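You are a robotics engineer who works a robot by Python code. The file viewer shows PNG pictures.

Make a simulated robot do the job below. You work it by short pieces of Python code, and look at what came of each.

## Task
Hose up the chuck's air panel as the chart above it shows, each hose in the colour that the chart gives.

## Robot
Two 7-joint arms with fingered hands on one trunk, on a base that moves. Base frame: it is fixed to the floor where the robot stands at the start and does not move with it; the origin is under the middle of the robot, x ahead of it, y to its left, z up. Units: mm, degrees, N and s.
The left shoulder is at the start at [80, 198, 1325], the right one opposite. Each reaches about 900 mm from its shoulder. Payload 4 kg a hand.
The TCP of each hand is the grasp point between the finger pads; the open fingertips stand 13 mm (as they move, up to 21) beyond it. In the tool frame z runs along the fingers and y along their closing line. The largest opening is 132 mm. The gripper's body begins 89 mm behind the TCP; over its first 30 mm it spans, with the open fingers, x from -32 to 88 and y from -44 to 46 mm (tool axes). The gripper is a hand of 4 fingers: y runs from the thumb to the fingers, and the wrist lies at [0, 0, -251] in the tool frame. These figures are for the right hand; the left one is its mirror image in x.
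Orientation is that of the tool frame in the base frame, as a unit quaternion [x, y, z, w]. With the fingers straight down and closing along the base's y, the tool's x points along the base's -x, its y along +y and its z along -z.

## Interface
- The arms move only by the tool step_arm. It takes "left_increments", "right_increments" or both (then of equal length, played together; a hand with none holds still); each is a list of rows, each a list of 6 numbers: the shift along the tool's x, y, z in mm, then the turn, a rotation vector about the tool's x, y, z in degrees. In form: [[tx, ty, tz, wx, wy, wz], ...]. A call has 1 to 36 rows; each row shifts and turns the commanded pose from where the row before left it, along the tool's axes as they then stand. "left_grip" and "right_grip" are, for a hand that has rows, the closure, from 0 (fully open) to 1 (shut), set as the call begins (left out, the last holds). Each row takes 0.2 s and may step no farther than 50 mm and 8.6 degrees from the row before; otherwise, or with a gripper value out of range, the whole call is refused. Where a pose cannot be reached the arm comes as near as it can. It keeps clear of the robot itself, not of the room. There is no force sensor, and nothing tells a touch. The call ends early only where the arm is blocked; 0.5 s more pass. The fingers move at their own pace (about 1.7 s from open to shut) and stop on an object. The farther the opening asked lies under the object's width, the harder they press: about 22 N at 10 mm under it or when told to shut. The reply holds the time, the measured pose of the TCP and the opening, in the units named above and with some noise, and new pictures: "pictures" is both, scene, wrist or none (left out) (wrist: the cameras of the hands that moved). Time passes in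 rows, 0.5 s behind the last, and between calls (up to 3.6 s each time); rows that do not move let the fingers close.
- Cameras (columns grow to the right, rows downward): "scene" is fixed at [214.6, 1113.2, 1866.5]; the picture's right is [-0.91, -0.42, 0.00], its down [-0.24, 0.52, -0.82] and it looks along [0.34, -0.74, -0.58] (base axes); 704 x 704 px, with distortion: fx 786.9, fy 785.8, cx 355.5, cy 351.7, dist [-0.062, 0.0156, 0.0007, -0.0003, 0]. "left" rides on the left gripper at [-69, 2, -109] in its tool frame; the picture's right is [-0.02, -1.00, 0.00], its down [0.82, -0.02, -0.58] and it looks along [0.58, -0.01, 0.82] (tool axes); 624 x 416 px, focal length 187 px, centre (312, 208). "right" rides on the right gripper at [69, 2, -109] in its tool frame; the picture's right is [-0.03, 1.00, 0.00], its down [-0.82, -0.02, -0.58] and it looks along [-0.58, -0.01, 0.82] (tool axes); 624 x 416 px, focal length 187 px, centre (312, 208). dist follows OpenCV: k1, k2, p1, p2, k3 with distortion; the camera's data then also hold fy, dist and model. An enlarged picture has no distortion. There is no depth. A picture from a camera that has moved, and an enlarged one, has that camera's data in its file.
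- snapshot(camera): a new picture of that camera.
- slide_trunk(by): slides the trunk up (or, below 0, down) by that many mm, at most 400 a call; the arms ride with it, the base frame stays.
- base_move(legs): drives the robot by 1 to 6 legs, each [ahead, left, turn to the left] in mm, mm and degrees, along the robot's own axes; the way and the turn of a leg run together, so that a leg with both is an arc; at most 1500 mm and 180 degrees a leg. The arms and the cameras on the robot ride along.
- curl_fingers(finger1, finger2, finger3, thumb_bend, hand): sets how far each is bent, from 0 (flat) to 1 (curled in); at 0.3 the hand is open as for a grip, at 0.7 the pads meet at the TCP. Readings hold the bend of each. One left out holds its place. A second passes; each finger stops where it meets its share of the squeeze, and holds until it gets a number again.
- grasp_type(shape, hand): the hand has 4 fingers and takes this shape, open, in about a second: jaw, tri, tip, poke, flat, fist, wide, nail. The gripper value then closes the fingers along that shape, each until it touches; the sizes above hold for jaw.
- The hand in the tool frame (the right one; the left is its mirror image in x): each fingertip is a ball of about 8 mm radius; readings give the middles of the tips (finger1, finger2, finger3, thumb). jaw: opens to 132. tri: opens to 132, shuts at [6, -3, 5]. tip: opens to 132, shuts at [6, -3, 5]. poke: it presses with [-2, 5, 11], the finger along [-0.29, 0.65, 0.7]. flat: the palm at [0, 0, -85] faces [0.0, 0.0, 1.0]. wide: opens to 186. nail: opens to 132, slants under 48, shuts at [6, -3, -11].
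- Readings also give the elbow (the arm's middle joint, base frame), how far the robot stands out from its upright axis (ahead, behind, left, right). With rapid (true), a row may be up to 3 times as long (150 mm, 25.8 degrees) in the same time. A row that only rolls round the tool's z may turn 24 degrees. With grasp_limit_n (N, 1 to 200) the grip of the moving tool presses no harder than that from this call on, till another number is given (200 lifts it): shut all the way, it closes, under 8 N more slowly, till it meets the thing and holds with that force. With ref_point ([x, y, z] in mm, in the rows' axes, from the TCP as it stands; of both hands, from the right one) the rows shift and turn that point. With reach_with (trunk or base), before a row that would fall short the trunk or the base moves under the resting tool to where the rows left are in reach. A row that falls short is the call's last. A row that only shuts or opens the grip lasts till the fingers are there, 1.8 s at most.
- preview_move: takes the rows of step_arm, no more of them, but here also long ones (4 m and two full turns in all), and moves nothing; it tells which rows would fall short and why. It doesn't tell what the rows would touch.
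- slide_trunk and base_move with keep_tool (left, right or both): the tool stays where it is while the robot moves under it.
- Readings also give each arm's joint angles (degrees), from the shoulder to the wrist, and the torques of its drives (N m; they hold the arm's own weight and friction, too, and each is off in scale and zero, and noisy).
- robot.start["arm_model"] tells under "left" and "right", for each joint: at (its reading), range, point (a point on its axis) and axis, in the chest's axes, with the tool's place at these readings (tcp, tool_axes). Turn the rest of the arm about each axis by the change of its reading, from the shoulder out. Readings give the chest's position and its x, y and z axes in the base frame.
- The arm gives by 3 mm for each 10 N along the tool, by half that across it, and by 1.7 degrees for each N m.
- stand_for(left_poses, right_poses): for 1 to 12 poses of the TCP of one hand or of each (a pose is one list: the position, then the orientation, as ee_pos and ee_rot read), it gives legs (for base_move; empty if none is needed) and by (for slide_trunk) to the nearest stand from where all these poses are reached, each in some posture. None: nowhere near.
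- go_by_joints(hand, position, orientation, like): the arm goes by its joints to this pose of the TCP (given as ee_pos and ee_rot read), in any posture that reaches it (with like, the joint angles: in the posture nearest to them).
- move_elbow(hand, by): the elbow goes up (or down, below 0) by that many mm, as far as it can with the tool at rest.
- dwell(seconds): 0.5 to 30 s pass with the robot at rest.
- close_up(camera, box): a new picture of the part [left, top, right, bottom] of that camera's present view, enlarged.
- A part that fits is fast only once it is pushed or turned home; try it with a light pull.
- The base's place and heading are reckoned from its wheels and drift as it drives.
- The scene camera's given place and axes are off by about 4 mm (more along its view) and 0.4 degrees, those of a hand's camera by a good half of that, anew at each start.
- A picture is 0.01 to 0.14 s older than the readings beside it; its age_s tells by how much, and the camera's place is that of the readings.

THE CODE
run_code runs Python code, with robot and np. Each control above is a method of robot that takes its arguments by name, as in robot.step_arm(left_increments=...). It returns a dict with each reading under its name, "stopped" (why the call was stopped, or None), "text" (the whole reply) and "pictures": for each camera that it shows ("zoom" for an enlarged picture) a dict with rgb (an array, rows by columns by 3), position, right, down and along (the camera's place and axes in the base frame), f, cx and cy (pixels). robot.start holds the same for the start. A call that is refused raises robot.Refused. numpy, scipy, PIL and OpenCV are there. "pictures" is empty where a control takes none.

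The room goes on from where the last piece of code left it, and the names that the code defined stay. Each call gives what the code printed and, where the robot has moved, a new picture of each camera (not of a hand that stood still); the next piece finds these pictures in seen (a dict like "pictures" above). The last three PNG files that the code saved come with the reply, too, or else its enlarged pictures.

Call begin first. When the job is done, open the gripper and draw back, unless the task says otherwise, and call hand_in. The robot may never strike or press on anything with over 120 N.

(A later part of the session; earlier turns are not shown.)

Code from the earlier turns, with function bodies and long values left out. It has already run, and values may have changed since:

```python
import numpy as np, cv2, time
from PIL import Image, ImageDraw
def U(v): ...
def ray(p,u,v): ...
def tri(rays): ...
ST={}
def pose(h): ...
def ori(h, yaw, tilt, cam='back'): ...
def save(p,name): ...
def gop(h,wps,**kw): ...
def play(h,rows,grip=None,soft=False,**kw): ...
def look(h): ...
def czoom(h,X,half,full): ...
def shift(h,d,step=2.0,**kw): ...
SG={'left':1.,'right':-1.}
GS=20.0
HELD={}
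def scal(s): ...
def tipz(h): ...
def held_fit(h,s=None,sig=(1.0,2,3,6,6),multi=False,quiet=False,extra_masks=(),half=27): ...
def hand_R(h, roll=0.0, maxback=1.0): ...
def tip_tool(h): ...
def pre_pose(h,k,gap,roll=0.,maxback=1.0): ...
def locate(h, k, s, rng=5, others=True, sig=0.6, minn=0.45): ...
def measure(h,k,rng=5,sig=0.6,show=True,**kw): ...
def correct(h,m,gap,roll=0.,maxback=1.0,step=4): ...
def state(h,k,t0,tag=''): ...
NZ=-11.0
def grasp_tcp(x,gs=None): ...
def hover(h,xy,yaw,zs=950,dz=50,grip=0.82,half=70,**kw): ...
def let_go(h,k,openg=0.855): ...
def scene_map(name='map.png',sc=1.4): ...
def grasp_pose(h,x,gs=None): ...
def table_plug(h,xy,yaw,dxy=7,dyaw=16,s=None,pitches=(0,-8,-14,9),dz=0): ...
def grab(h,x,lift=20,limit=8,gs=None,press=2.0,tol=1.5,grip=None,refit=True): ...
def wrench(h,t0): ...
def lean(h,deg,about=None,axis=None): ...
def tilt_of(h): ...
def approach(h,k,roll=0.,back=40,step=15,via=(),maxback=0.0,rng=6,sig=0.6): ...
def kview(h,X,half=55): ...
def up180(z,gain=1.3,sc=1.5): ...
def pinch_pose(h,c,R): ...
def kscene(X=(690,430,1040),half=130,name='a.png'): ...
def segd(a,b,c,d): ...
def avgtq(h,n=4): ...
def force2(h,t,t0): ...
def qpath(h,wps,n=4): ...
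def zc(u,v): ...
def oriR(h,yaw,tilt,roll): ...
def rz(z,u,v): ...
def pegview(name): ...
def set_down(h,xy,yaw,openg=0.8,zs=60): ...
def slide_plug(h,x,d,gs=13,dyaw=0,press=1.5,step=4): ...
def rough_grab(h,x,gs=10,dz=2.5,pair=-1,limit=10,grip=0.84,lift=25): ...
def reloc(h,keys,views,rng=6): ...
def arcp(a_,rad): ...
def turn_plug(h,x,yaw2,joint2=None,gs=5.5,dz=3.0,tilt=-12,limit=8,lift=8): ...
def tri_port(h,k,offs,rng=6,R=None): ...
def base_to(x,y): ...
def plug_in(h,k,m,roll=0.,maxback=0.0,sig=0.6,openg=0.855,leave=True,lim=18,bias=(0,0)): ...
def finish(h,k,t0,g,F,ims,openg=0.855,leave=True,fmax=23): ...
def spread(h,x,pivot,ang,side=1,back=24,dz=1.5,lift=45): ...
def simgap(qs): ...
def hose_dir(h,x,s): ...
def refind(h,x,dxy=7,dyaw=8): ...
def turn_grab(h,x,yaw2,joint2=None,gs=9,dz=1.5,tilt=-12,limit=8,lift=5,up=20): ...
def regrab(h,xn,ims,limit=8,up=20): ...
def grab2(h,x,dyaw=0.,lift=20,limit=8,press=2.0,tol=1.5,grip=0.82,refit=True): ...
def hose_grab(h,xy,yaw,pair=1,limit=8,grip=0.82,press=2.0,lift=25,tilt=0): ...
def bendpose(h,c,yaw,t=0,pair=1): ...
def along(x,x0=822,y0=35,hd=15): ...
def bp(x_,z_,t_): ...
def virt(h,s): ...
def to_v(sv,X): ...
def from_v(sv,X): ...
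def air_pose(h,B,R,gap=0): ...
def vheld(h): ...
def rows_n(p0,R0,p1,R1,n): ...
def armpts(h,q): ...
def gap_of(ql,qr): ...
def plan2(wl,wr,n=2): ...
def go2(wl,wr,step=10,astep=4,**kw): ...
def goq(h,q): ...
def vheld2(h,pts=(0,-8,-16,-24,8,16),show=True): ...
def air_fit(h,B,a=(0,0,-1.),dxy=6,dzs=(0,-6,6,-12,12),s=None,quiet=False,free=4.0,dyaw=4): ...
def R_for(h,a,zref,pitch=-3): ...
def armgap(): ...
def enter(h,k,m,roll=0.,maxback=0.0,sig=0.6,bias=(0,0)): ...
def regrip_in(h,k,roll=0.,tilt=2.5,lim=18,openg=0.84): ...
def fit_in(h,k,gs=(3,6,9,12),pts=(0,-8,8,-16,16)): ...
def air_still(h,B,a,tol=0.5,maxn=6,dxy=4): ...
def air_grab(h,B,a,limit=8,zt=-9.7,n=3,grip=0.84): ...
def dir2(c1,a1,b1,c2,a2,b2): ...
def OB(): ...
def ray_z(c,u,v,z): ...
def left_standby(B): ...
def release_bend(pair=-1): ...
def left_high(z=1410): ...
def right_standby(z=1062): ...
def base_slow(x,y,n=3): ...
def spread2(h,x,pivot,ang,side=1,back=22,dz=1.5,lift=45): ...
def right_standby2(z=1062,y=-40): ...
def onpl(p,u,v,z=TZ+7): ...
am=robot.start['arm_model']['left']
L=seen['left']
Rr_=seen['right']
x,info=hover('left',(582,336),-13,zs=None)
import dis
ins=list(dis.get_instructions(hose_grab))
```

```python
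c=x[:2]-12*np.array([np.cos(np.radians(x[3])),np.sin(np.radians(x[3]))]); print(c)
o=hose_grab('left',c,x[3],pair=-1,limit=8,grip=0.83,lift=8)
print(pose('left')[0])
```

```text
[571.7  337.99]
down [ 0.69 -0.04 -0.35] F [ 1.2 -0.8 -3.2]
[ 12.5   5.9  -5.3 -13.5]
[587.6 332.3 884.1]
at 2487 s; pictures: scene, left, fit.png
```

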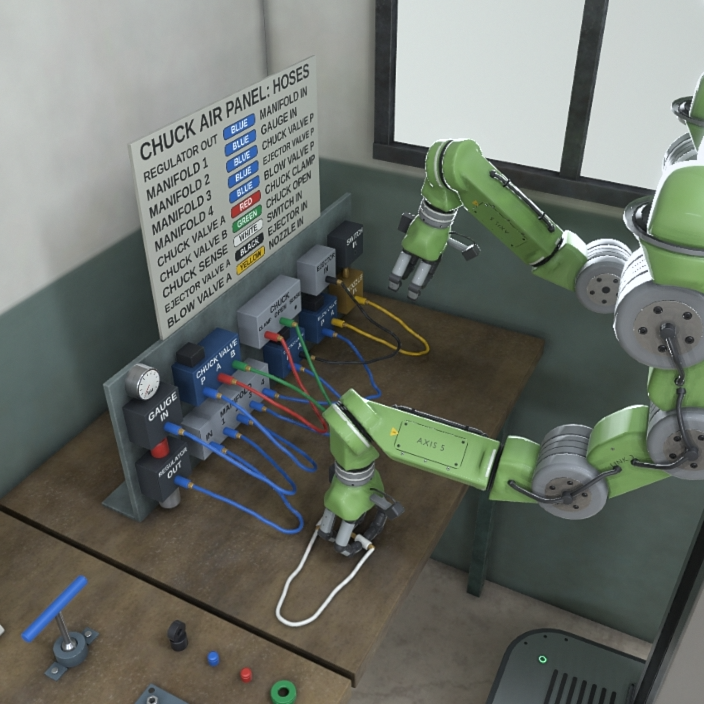

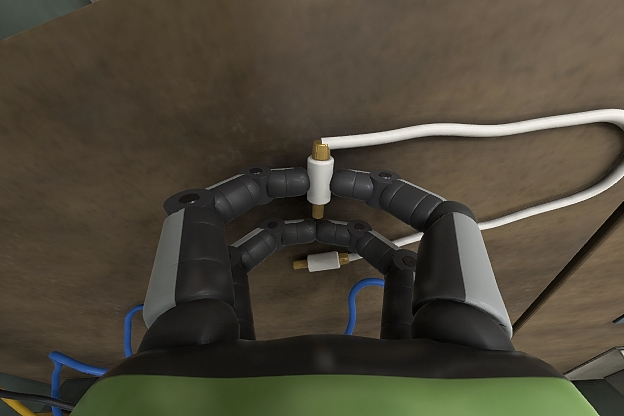

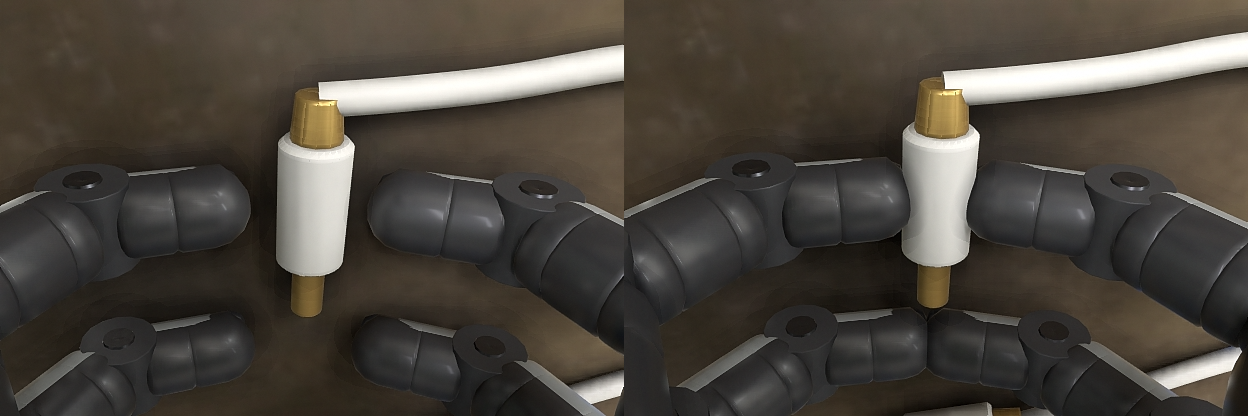

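```python
gop('left',[(np.array([585,325,889.]),ori('left',-22,0)),(np.array([572,265,889.]),ori('left',-60,0)),(np.array([565,190,887.]),ori('left',-88,0))],step=8,astep=4)
```

```text
left at [565.5 190.4 886. ] err [ 0.5  0.4 -1. ] [ 0.24  0.25 -0.22] w 4.4 q [-17.3, -19.6, 51.0, 66.3, 41.5, -121.2, -117.5]
at 2492 s; pictures: scene, left
```

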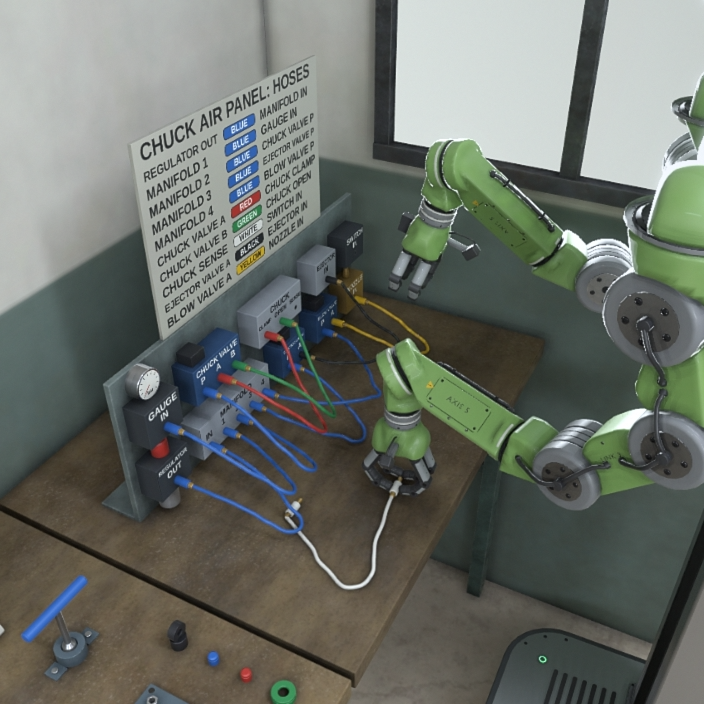

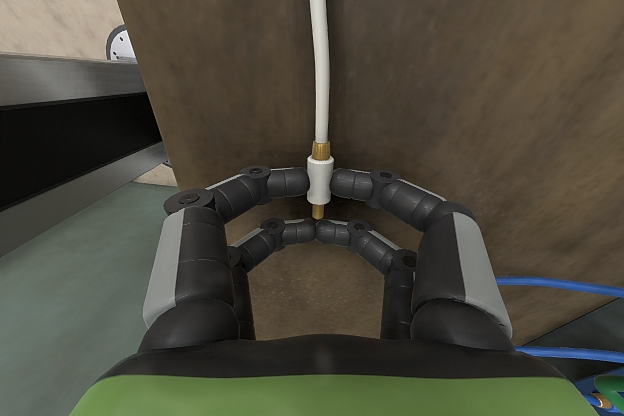

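```python
z1=kscene((690,330,895),70,'a.png')
s=look('right'); z2=czoom('right',np.array([690,330,895.]),80,s)
```

```text
at 2492 s; pictures: a.png
```

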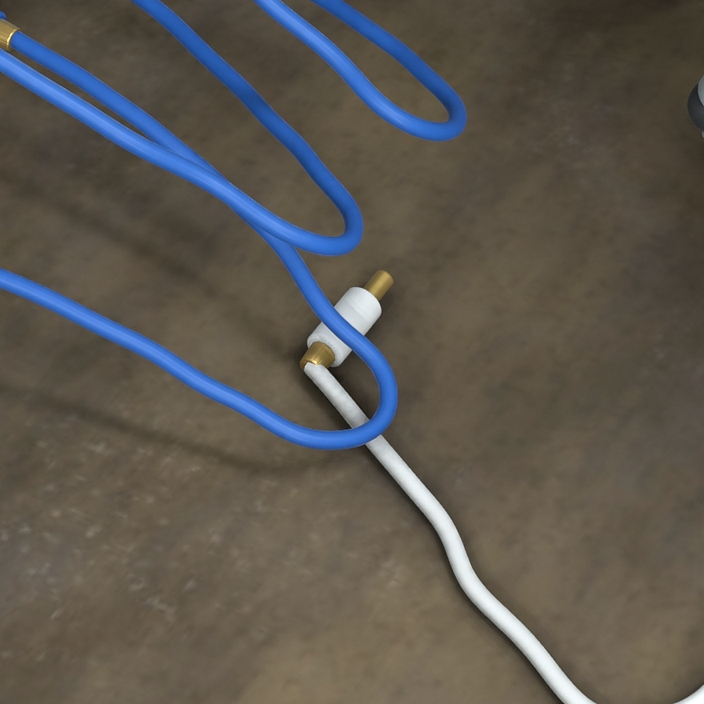

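```python
gop('left',[(np.array([550,170,900.]),ori('left',-92,0))],step=6)
gop('right',[(np.array([634,-70,1155.]),ori('right',0,16))])
base_slow(125,-5)
print(pose('left')[0],pose('right')[0],armgap())
z1=kscene((650,300,895),130,'a.png')
```

```text
left at [550.5 169.  900.7] err [ 0.5 -1.   0.7] [ 0.08 -0.08  0.38] w 4.4 q [-21.3, -22.7, 54.1, 67.3, 42.0, -122.2, -116.5]
right at [ 634.1  -68.7 1155.5] err [0.1 1.3 0.5] [-0.11 -0.1  -0.02] w 19.3 q [-4.3, -23.4, 87.4, 65.5, 60.6, -149.6, -26.4]
None [123.0, 74.3, -1.7] [546.7 126.7 900.9] [ 631.9 -112.2 1153.8]
None [131.2, 30.8, -1.9] [552.8  85.6 900.5] [ 637.4 -152.5 1154.4]
None [127.5, -1.1, -1.4] [545.9  50.9 900.9] [ 629.1 -188.3 1154.3]
[545.9  50.9 900.9] [ 629.1 -188.3 1154.3] (np.float64(251.65922664882365),)
at 2500 s; pictures: scene, right, left, a.png
```

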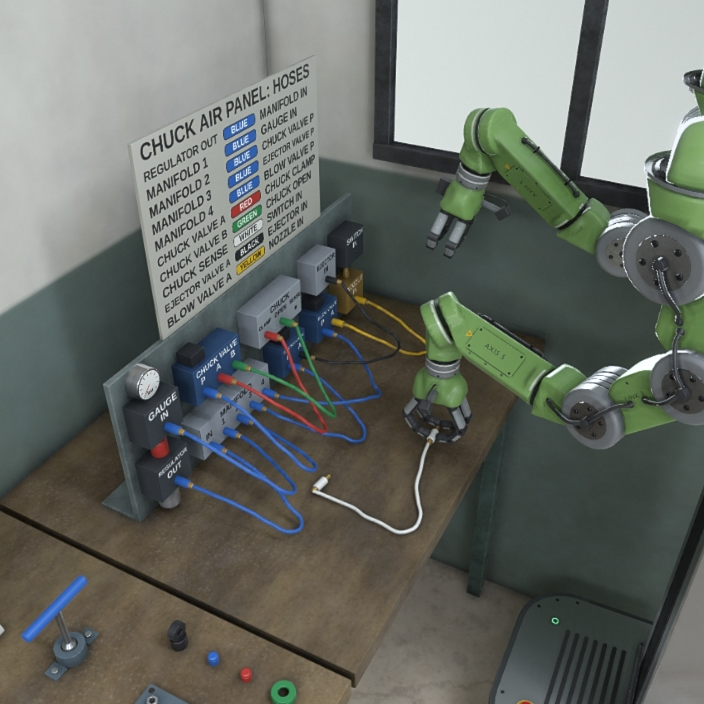

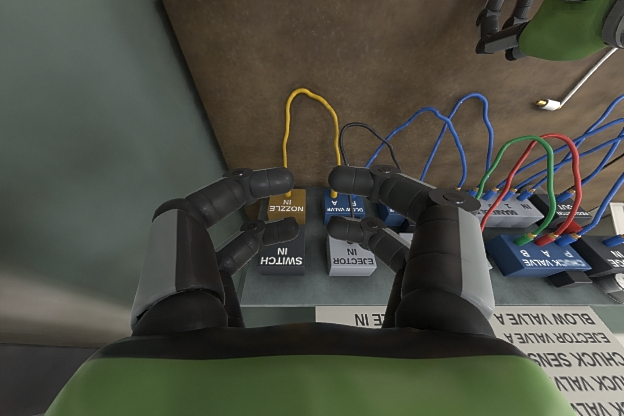

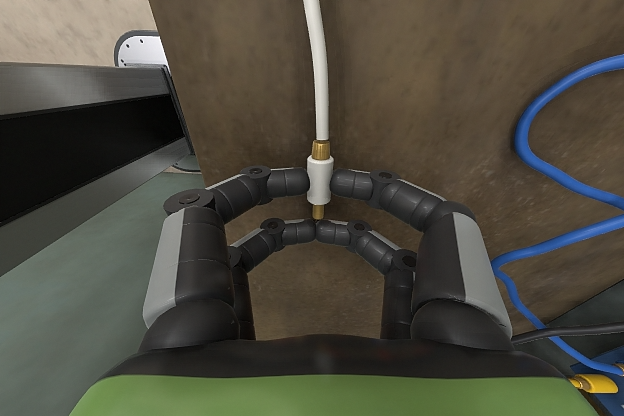

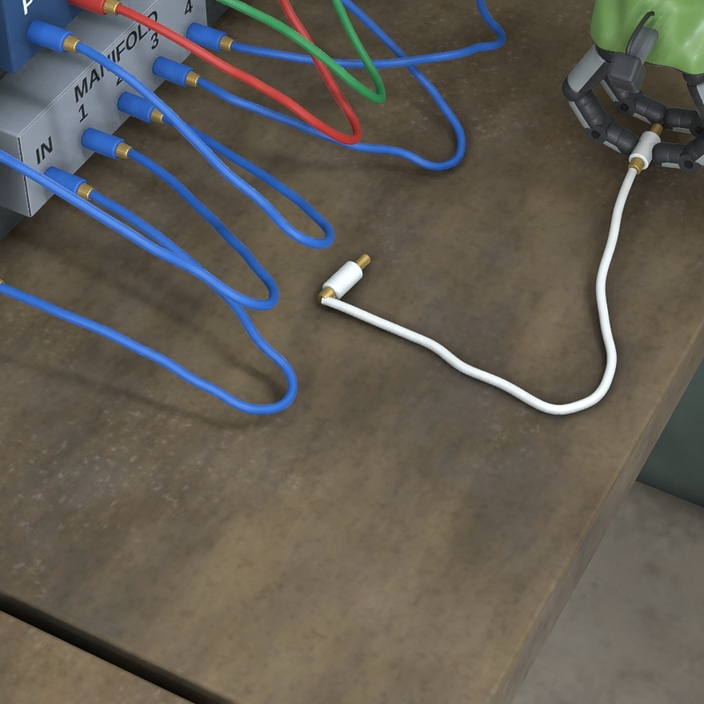

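```python
gop('left',[(np.array([548,10,892.]),ori('left',-84,0)),(np.array([558,-15,886.]),ori('left',-80,0))],step=6,astep=3)
s=look('left')
```

```text
left at [559.3 -15.3 885.5] err [ 1.3 -0.3 -0.5] [-0.22 -0.26 -0.02] w 4.4 q [-29.4, -13.1, 51.0, 56.0, 37.9, -114.4, -101.2]
at 2503 s; pictures: scene, left
```

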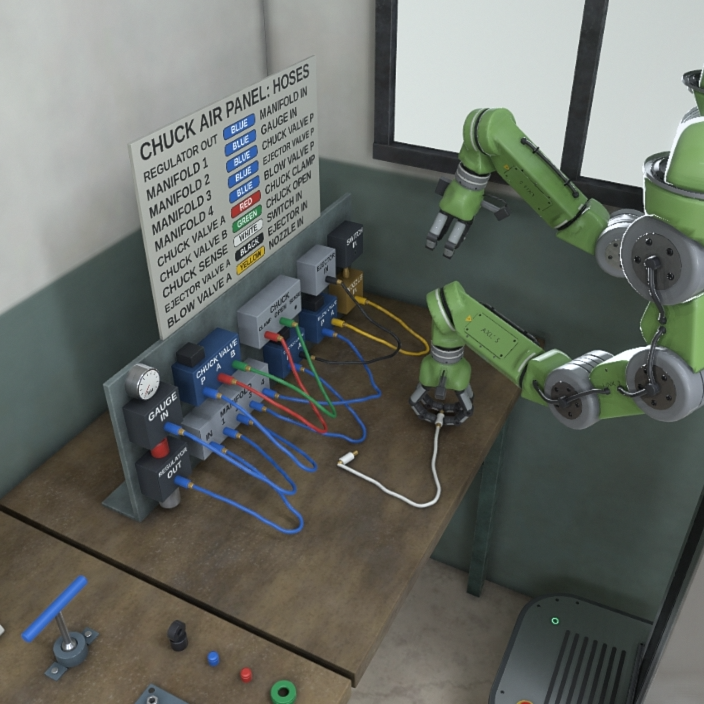

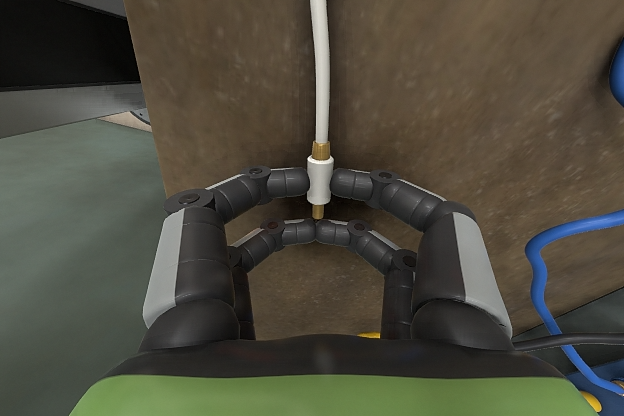

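```python
p,R=pose('left')
shift('left',[0,0,877.8-p[2]],step=2.5)
play('left',[[0]*6]*6,grip=0.83)
shift('left',[0,0,40],step=8)
sh=p[:2]+R[:2,0]*(-18+12)
print(sh)
x,info=hover('left',sh,-80,zs=None)
print(x,info['good'])
```

```text
[558.26  -9.39]
plug [558.96  -7.23 887.67 -79.31  -2.05] good 0.74
[558.96  -7.23 887.67 -79.31  -2.05] 0.74
at 2510 s; pictures: scene, left, map.png
```

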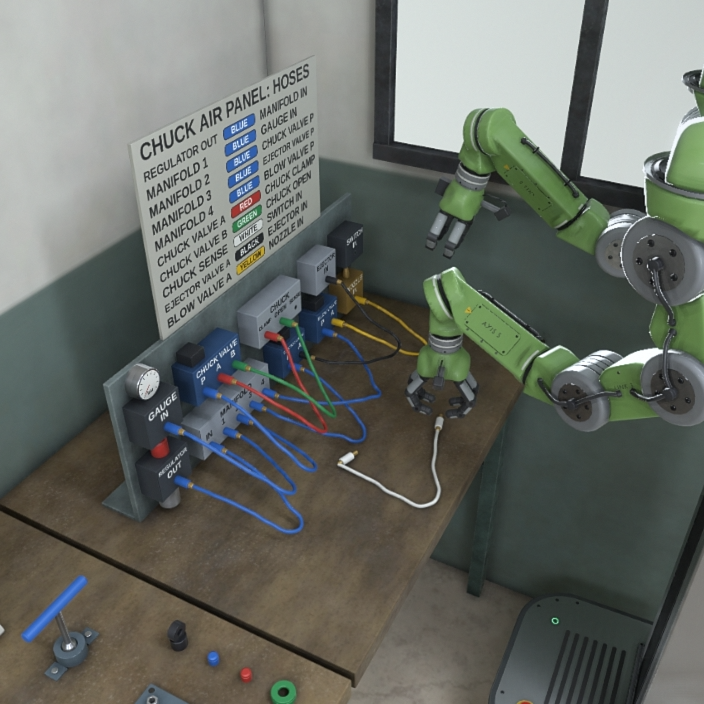

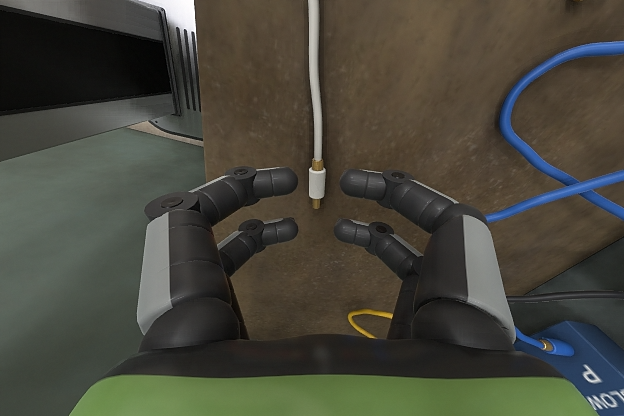

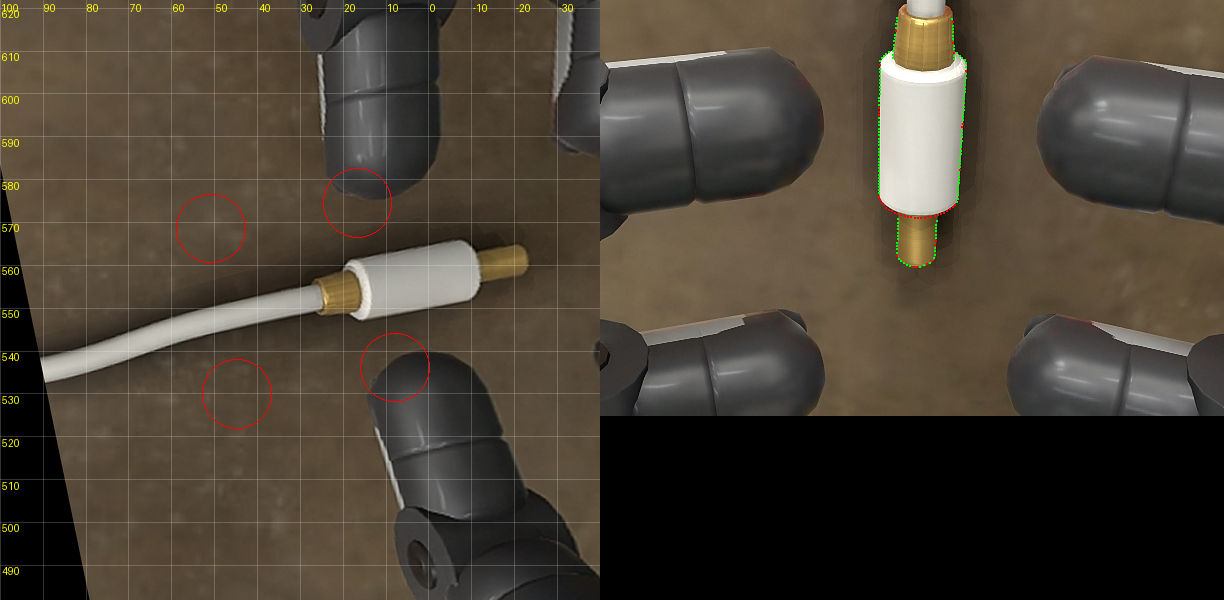

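```python
o=grab2('left',x,dyaw=0,grip=0.83)
print(HELD['left'],pose('left')[0])
```

```text
refit [558.45  -6.81 887.68 -79.3    0.24] 0.83
down [ 0.78 -0.4  -0.69] F [-0.2 -0.2 -3.5]
held: shoulder [ 38.07   1.45 -10.5 ] yaw -2.5 pitch 0.5 good 0.86 tips [  7.   12.8 -11.9  -9.7]
held: shoulder [ 38.25   1.31 -10.2 ] yaw -1.9 pitch -0.1 good 0.8 tips [  7.   12.8 -11.9  -9.7]
(array([ 38.25,   1.31, -10.2 ]), array([1.  , 0.03, 0.  ])) [551.4  30.5 898.4]
at 2516 s; pictures: scene, left, fit.png
```

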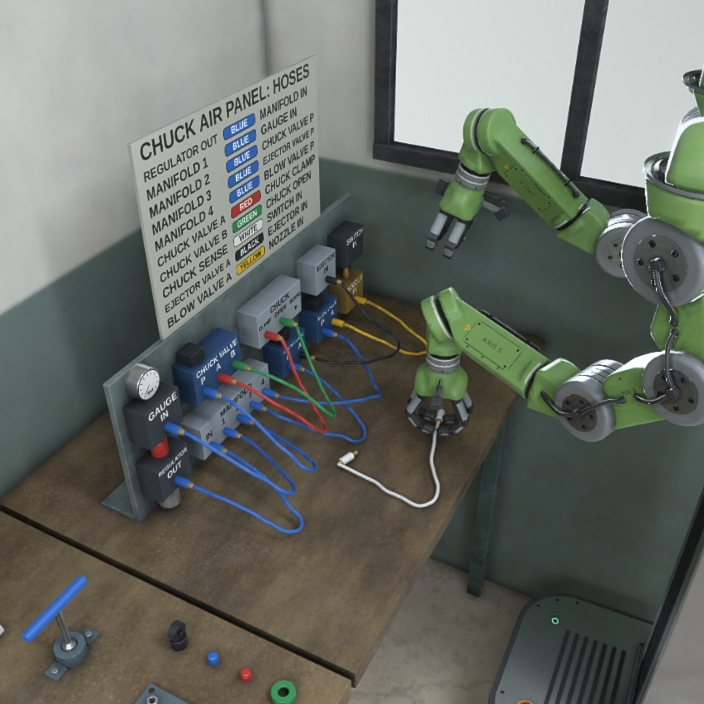

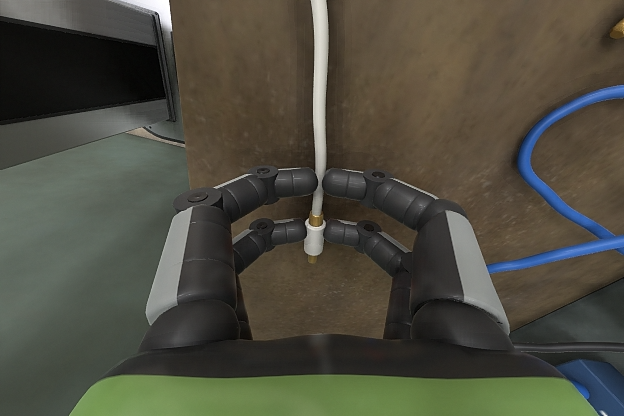

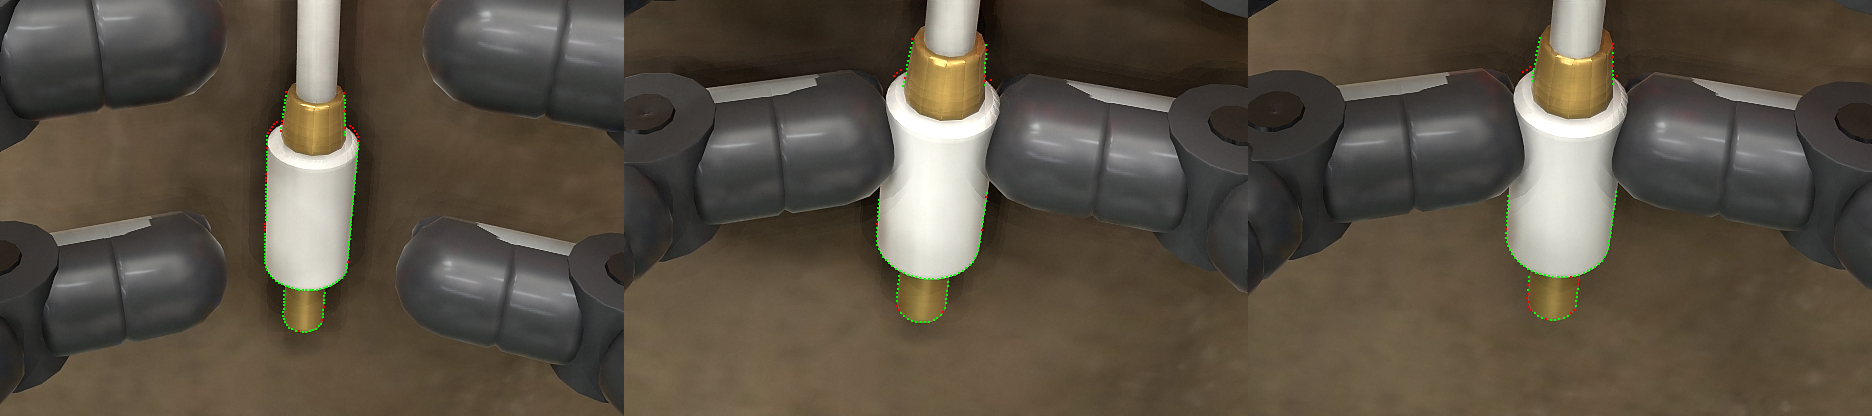

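```python
O=OB()
W=[(np.array([565,45,1000.]),ori('left',-66,8)),(np.array([590,65,1130.]),ori('left',-46,25)),(np.array([612,70,1270.]),ori('left',-28,45))]
print(np.round(qpath('left',W+[(O+[762,50,1410],ori('left',-18,60))],n=2)))
gop('left',W[:2],step=9,astep=3)
print(armgap())
```

```text
[[ -20.  -25.   64.   64.   47. -125.  -96.    0.]
 [ -17.  -30.   73.   66.   53. -130.  -88.    0.]
 [ -12.  -37.   82.   72.   59. -131.  -81.    0.]
 [  -8.  -41.   89.   78.   63. -131.  -73.    0.]
 [  -7.  -45.   92.   87.   61. -127.  -66.    0.]
 [  -7.  -43.   93.   94.   57. -125.  -58.    0.]
 [ -10.  -33.   93.   95.   55. -129.  -49.    0.]
 [ -13.  -21.   93.   93.   51. -132.  -42.    0.]]
left at [ 588.8   64.9 1129.5] err [-1.2 -0.1 -0.5] [-0.22 -0.23  0.29] w 5.3 q [-8.0, -41.6, 88.0, 79.3, 62.8, -131.3, -71.7]
(np.float64(255.64811586394694),)
at 2522 s; pictures: scene, left
```

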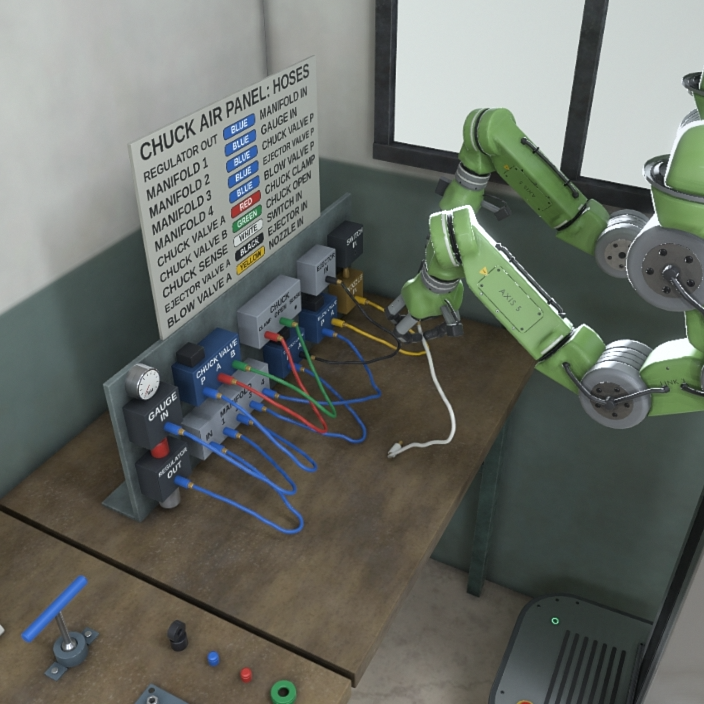

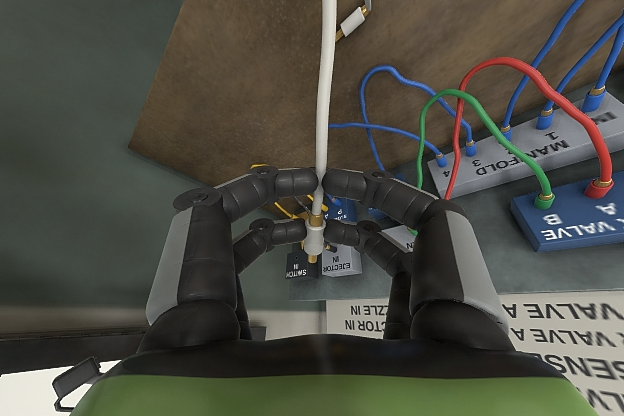

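```python
gop('left',W[2:],step=8,astep=3)
gop('left',[(O+[762,50,1410],ori('left',-18,60))],step=6,astep=3)
right_standby2()
x=held_fit('left')
X=np.array([590,48,1075.])
zr=czoom('right',X,70,look('right')); save(Image.fromarray(zr['rgb']),'a.png')
zs=scal(kscene(X,45,'b.png'))
```

```text
left at [ 613.    71.6 1270. ] err [1.  1.6 0. ] [ 0.33 -0.07 -0.06] w 4.9 q [-7.6, -39.3, 92.6, 94.2, 60.6, -130.4, -53.2]
left at [ 636.6   66.2 1411.2] err [-0.9  0.2  1.2] [-0.39  0.38 -0.34] w 4.8 q [-13.7, -19.1, 96.4, 88.9, 53.3, -135.2, -39.8]
held: shoulder [37.99  1.28 -9.95] yaw -3.4 pitch -0.9 good 0.78 tips [  7.   12.8 -11.9  -9.7]
at 2543 s; pictures: scene, right, left, a.png, b.png
```

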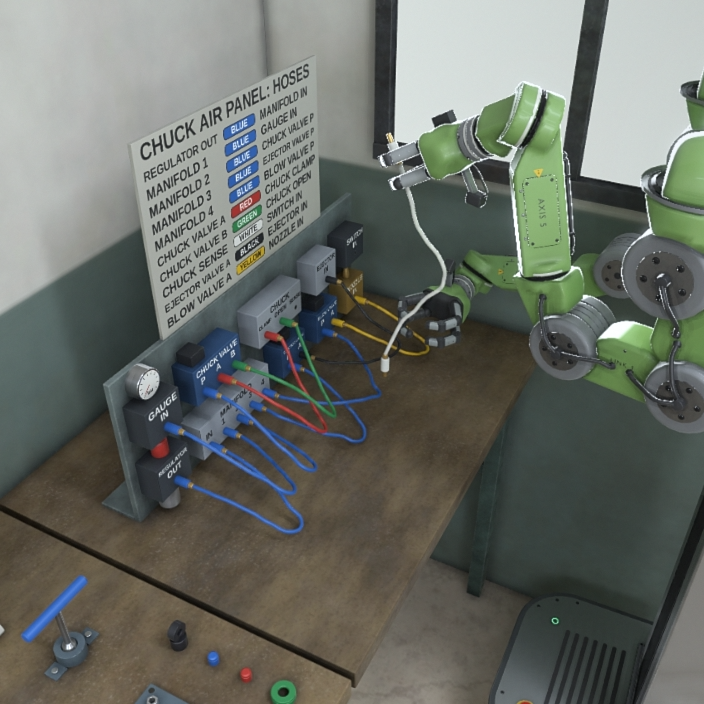

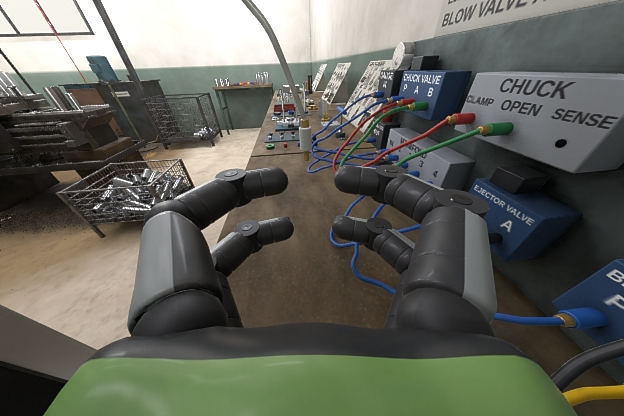

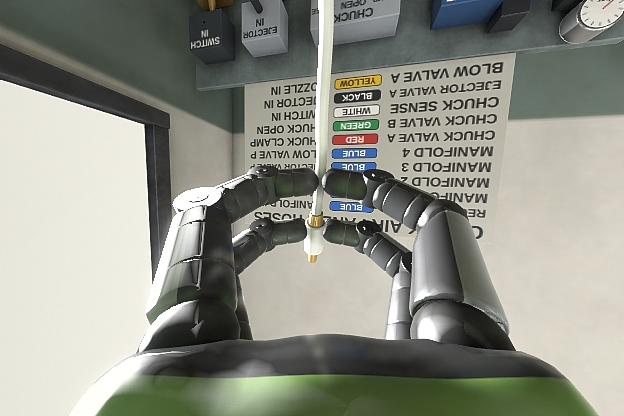

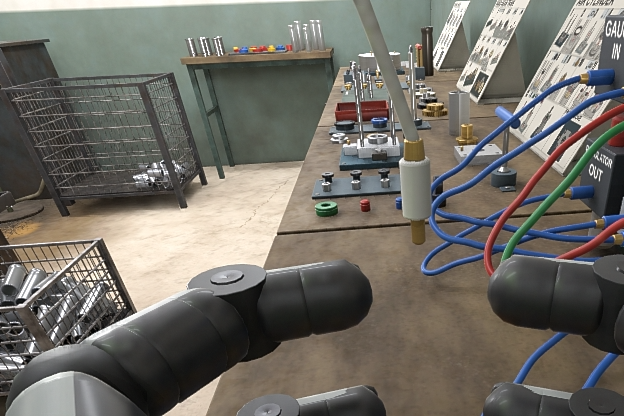

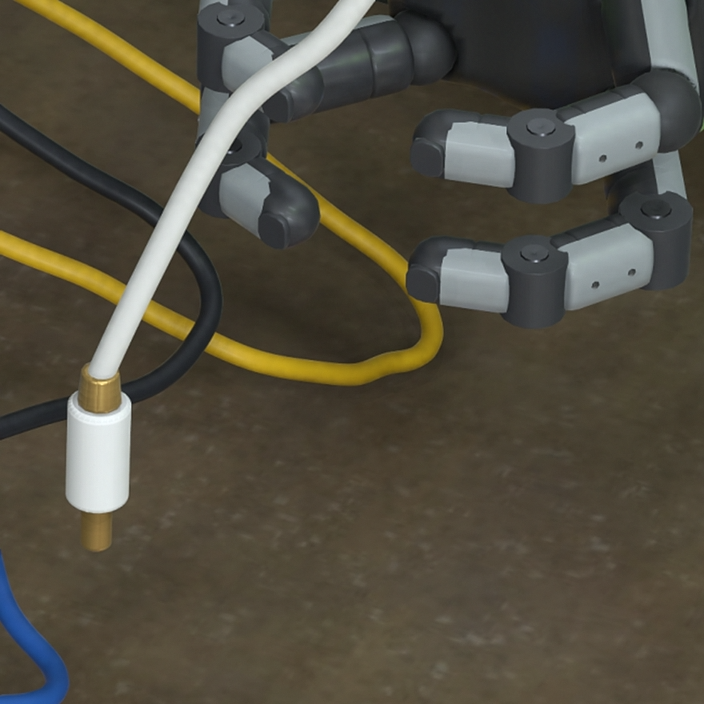

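```python
r=tri([ray(zr,412,142),ray(zs,101,373)]); print(r)
print('hose',dir2(zr,(387,70),(412,142),zs,(152,268),(101,373)))
print('plug',dir2(zr,(412,142),(418,240),zs,(101,373),(97,543)))
print(tri([ray(zr,418,241),ray(zs,97,545)]))
```

```text
(array([ 635.35,   98.74, 1084.38]), array([0.71, 0.71]))
hose [ 0.31  0.21 -0.93]
plug [ 0.01 -0.03 -1.  ]
(array([ 635.48,   98.86, 1037.41]), array([0.29, 0.29]))
at 2543 s; pictures: none, as the robot has not moved
```

```python
J=r[0]; B=J+34.5*np.array([0,0,-1.0]); Rr=ori('right',-104,-88)
print(np.round(qpath('right',[(air_pose('right',B,Rr,42),Rr),(air_pose('right',B,Rr,0),Rr)],n=2),1))
gop('right',[(air_pose('right',B,Rr,42),Rr)])
robot.dwell(seconds=1)
out=air_fit('right',B)
B,a=out[0],out[1]; print(B,a,out[2]['good']); save(out[3],'fit.png')
```

```text
[[  1.7 -25.7  75.7  28.7 119.4 -97.4  18.6   0. ]
 [ -5.9 -28.5  78.1  31.4 115.5 -85.2  15.8   0. ]
 [ -8.9 -26.3  76.8  30.5 114.6 -81.4  14.3   0. ]
 [-11.9 -23.7  75.2  29.4 113.8 -77.7  12.9   0. ]]
right at [ 629.    71.7 1092.2] err [0.82 1.73 3.26] [-0.2  -0.1   0.34] w 24.6 q [-6.2, -27.9, 78.0, 30.7, 115.4, -85.1, 15.5]
hanging [ 634.8   97.1 1051.4] tool [-40.1  -0.6  27.3] ang [-0.1 -2.3] good 0.73
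[ 634.77   97.1  1051.41] [ 0.  0. -1.] 0.73
at 2546 s; pictures: scene, right, fit.png
```

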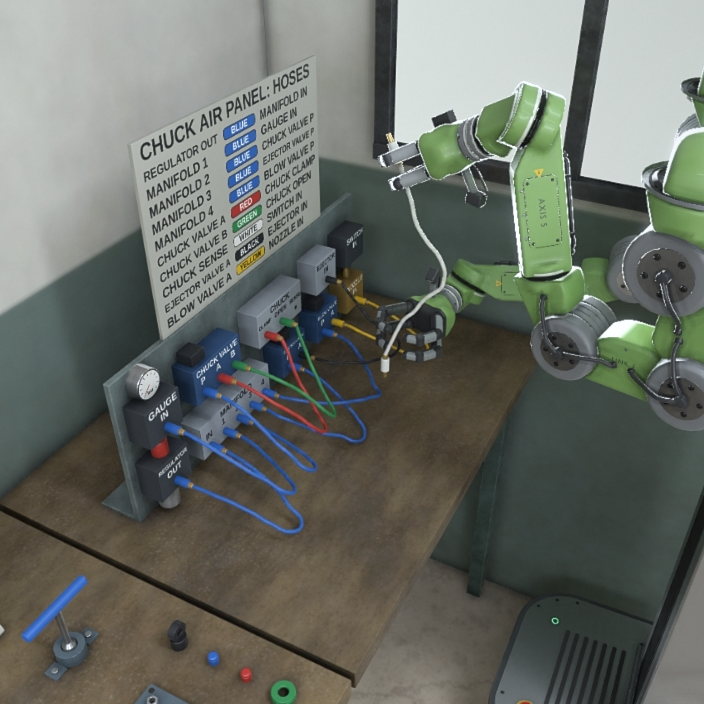

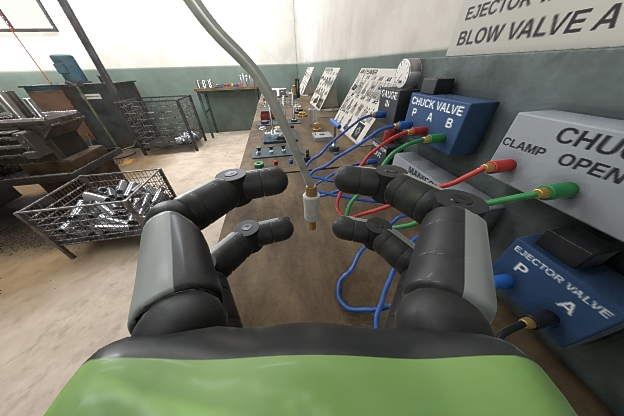

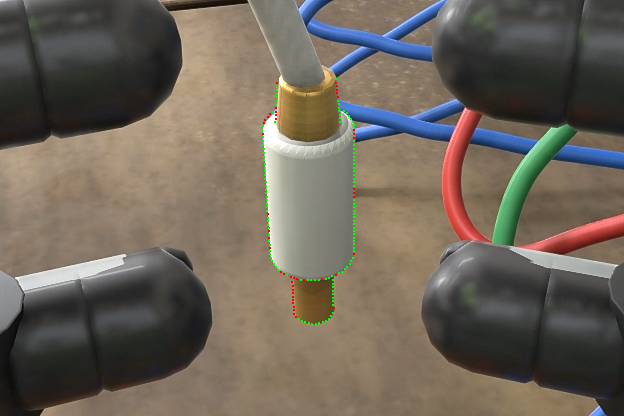

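```python
yt=Rr[:,1]; hs=np.array([0.31,0.21,-0.93])
am_=U(a+0.25*(hs@yt)*yt); print(am_)
Rg=R_for('right',am_,Rr[:,2],3)
gop('right',[(air_pose('right',B,Rg,18),Rg)])
o=air_still('right',B,a); B,a=o[0],o[1]
o=air_grab('right',B,a,zt=-9.3,grip=0.82)
print(HELD['right'])
```

```text
[ 0.06 -0.01 -1.  ]
right at [ 631.6   89.7 1088.8] err [ 1.33  0.82 -0.1 ] [ 0.11  0.   -0.36] w 24.6 q [-8.8, -24.4, 73.7, 27.6, 122.3, -83.1, 4.9]
still? [ 635.9   97.2 1051.2] [0.19 0.62 0.24] tool [-38.5   0.1   6.5]
still? [ 636.    97.7 1051. ] [0.1  0.28 0.25] tool [-38.6   0.    7. ]
still? [ 636.1   96.  1050.6] [0.03 0.08 0.19] tool [-37.4  -1.2 -10.1]
held: shoulder [-37.81  -0.84 -10.89] yaw -2.8 pitch 7.5 good 0.78 tips [  6.4  12.1 -13.4 -10.8]
(array([-37.81,  -0.84, -10.89]), array([-0.99, -0.05, -0.13]))
at 2559 s; pictures: scene, right, fit.png
```

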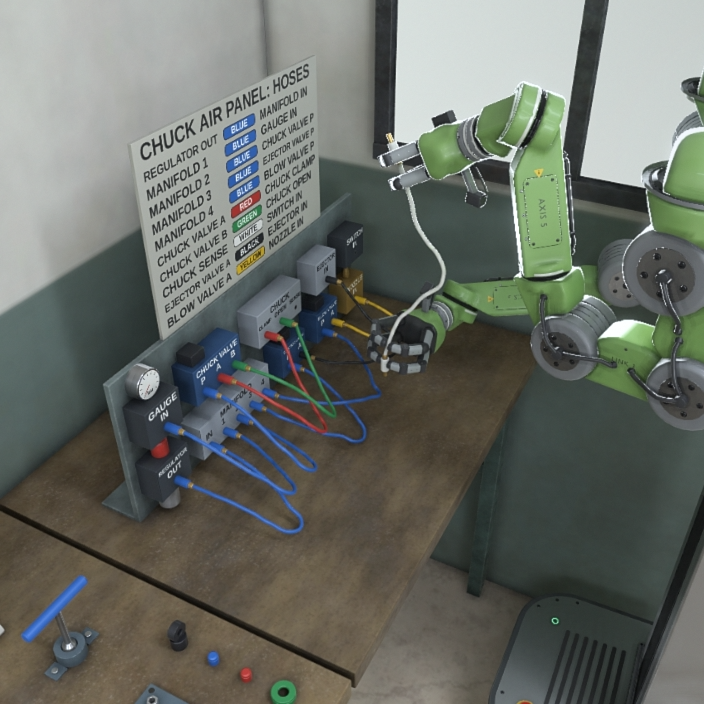

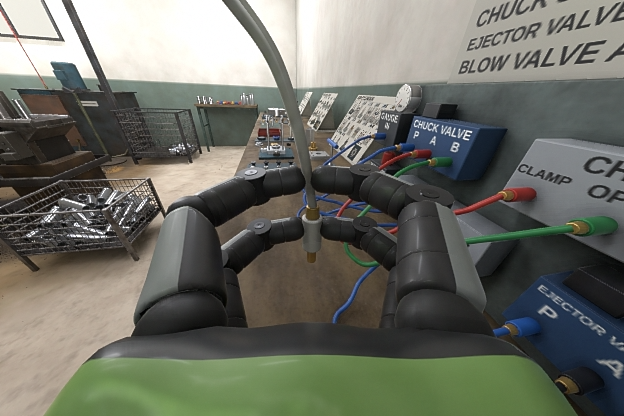

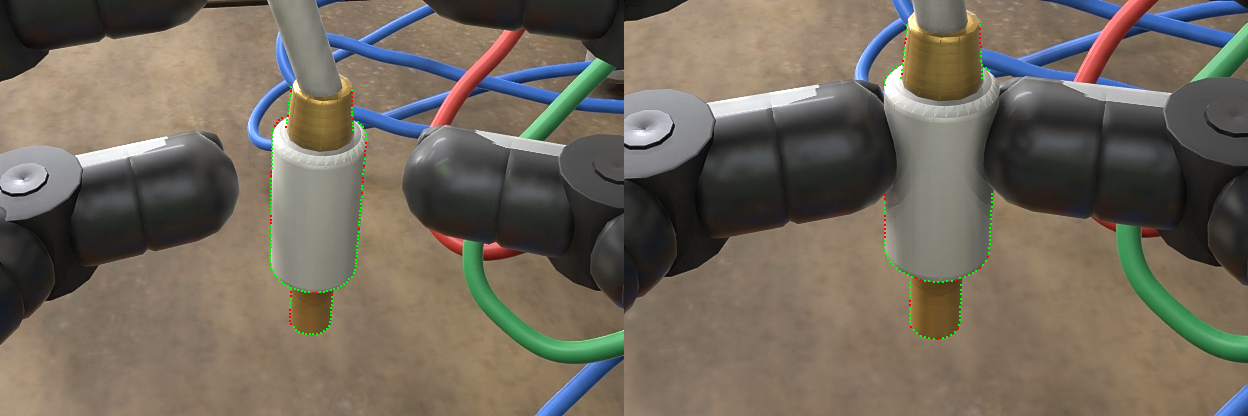

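```python
O=OB()
go2([(O+[770,50,1350],ori('left',-14,52))],[(O+[745,20,1105],ori('right',-95,-70))])
go2([(O+[775,45,1290],ori('left',-10,42))],[(O+[735,-50,1110],ori('right',-80,-45))])
go2([(O+[775,70,1190],ori('left',-5,22))],[(O+[745,-90,1115],ori('right',-35,0))])
print(armgap())
go2([(O+[765,60,1140],ori('left',0,8))],[(O+[750,-115,1125],ori('right',0,5))])
print(armgap())
vheld2('right'); vheld2('left')
```

```text
off [-1.1  0.3  0.1] [0.9 0.6 0.2]
off [2.5 0.1 0. ] [-1.8 -0.6  0.1]
off [-2.5 -1.8 -1.8] [ 1.8 -0.2 -0.5]
(np.float64(159.47014251839795),)
off [2.  0.9 0.8] [-1.5  1.2 -0.6]
(np.float64(174.92856815477813),)
right [-36.3  -0.4 -11.2] [-0.1  5.7] 0.72 [  6.4  12.1 -13.4  -9.4]
left [38.   1.3 -9.8] [-1.8 -1.1] 0.74 [  7.   12.8 -11.9  -9.7]
at 2569 s; pictures: scene, right, left, 4291_zoom.png, 4293_zoom.png
```

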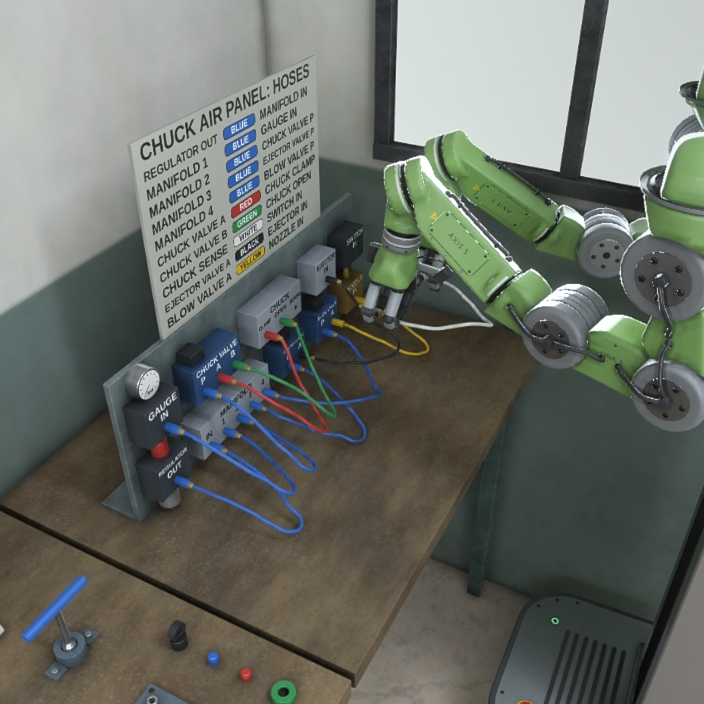

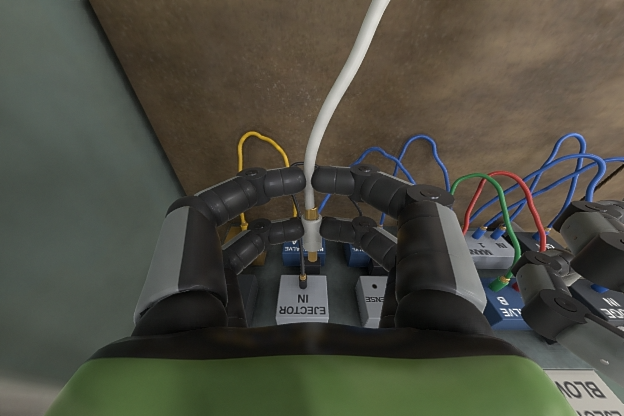

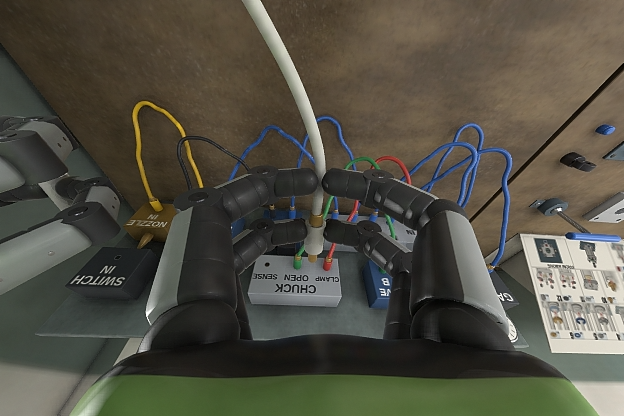

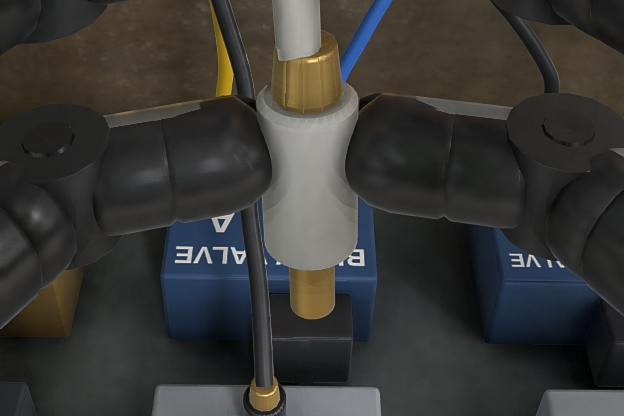

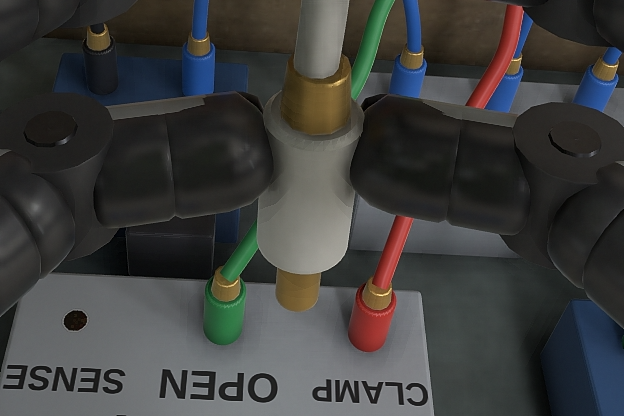

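```python
base_to(246,-5)
go2([(np.array([755,-35,1138.]),ori('left',0,8))],[(np.array([745,-215,1122.]),ori('right',0,5))])
print(armgap())
print({k:ST[k] for k in ST if 'elbow' in k or 'stand' in k or 'out' in k})
print(ST['left_joint angles'],ST['right_joint angles'])
```

```text
None [245.8, -5.6, -1.9] [ 764.    74.  1141.2] [ 745.2 -101.2 1123.8]
left left hand would fall short: row 1 (row 1: the arm would meet the other arm; short by 18.0 mm and 0.0 degrees; no clear posture reaches the last pose from here; it does with the base -100.0 mm ahead and 0.0 to the left; it does with the tool turned by [0.0, -15.0, 0.0] degrees about the base axes; with reach_with the robot looks for a place from which the rows are in reach)
left fingertips at the last pose, as now bent (base frame): [[732.0, -43.0, 1146.0], [768.0, -48.0, 1152.0], [768.0, -23.0, 1152.0], [732.0, -25.0, 1146.0]]
Traceback (most recent call last):
  File "code363", line 2, in <module>
    go2([(np.array([755,-35,1138.]),ori('left',0,8))],[(np.array([745,-215,1122.]),ori('right',0,5))])
    ~~~^^^^^^^^^^^^^^^^^^^^^^^^^^^^^^^^^^^^^^^^^^^^^^^^^^^^^^^^^^^^^^^^^^^^^^^^^^^^^^^^^^^^^^^^^^^^^^^
Halt: preview
at 2571 s; pictures: scene, right, left
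```

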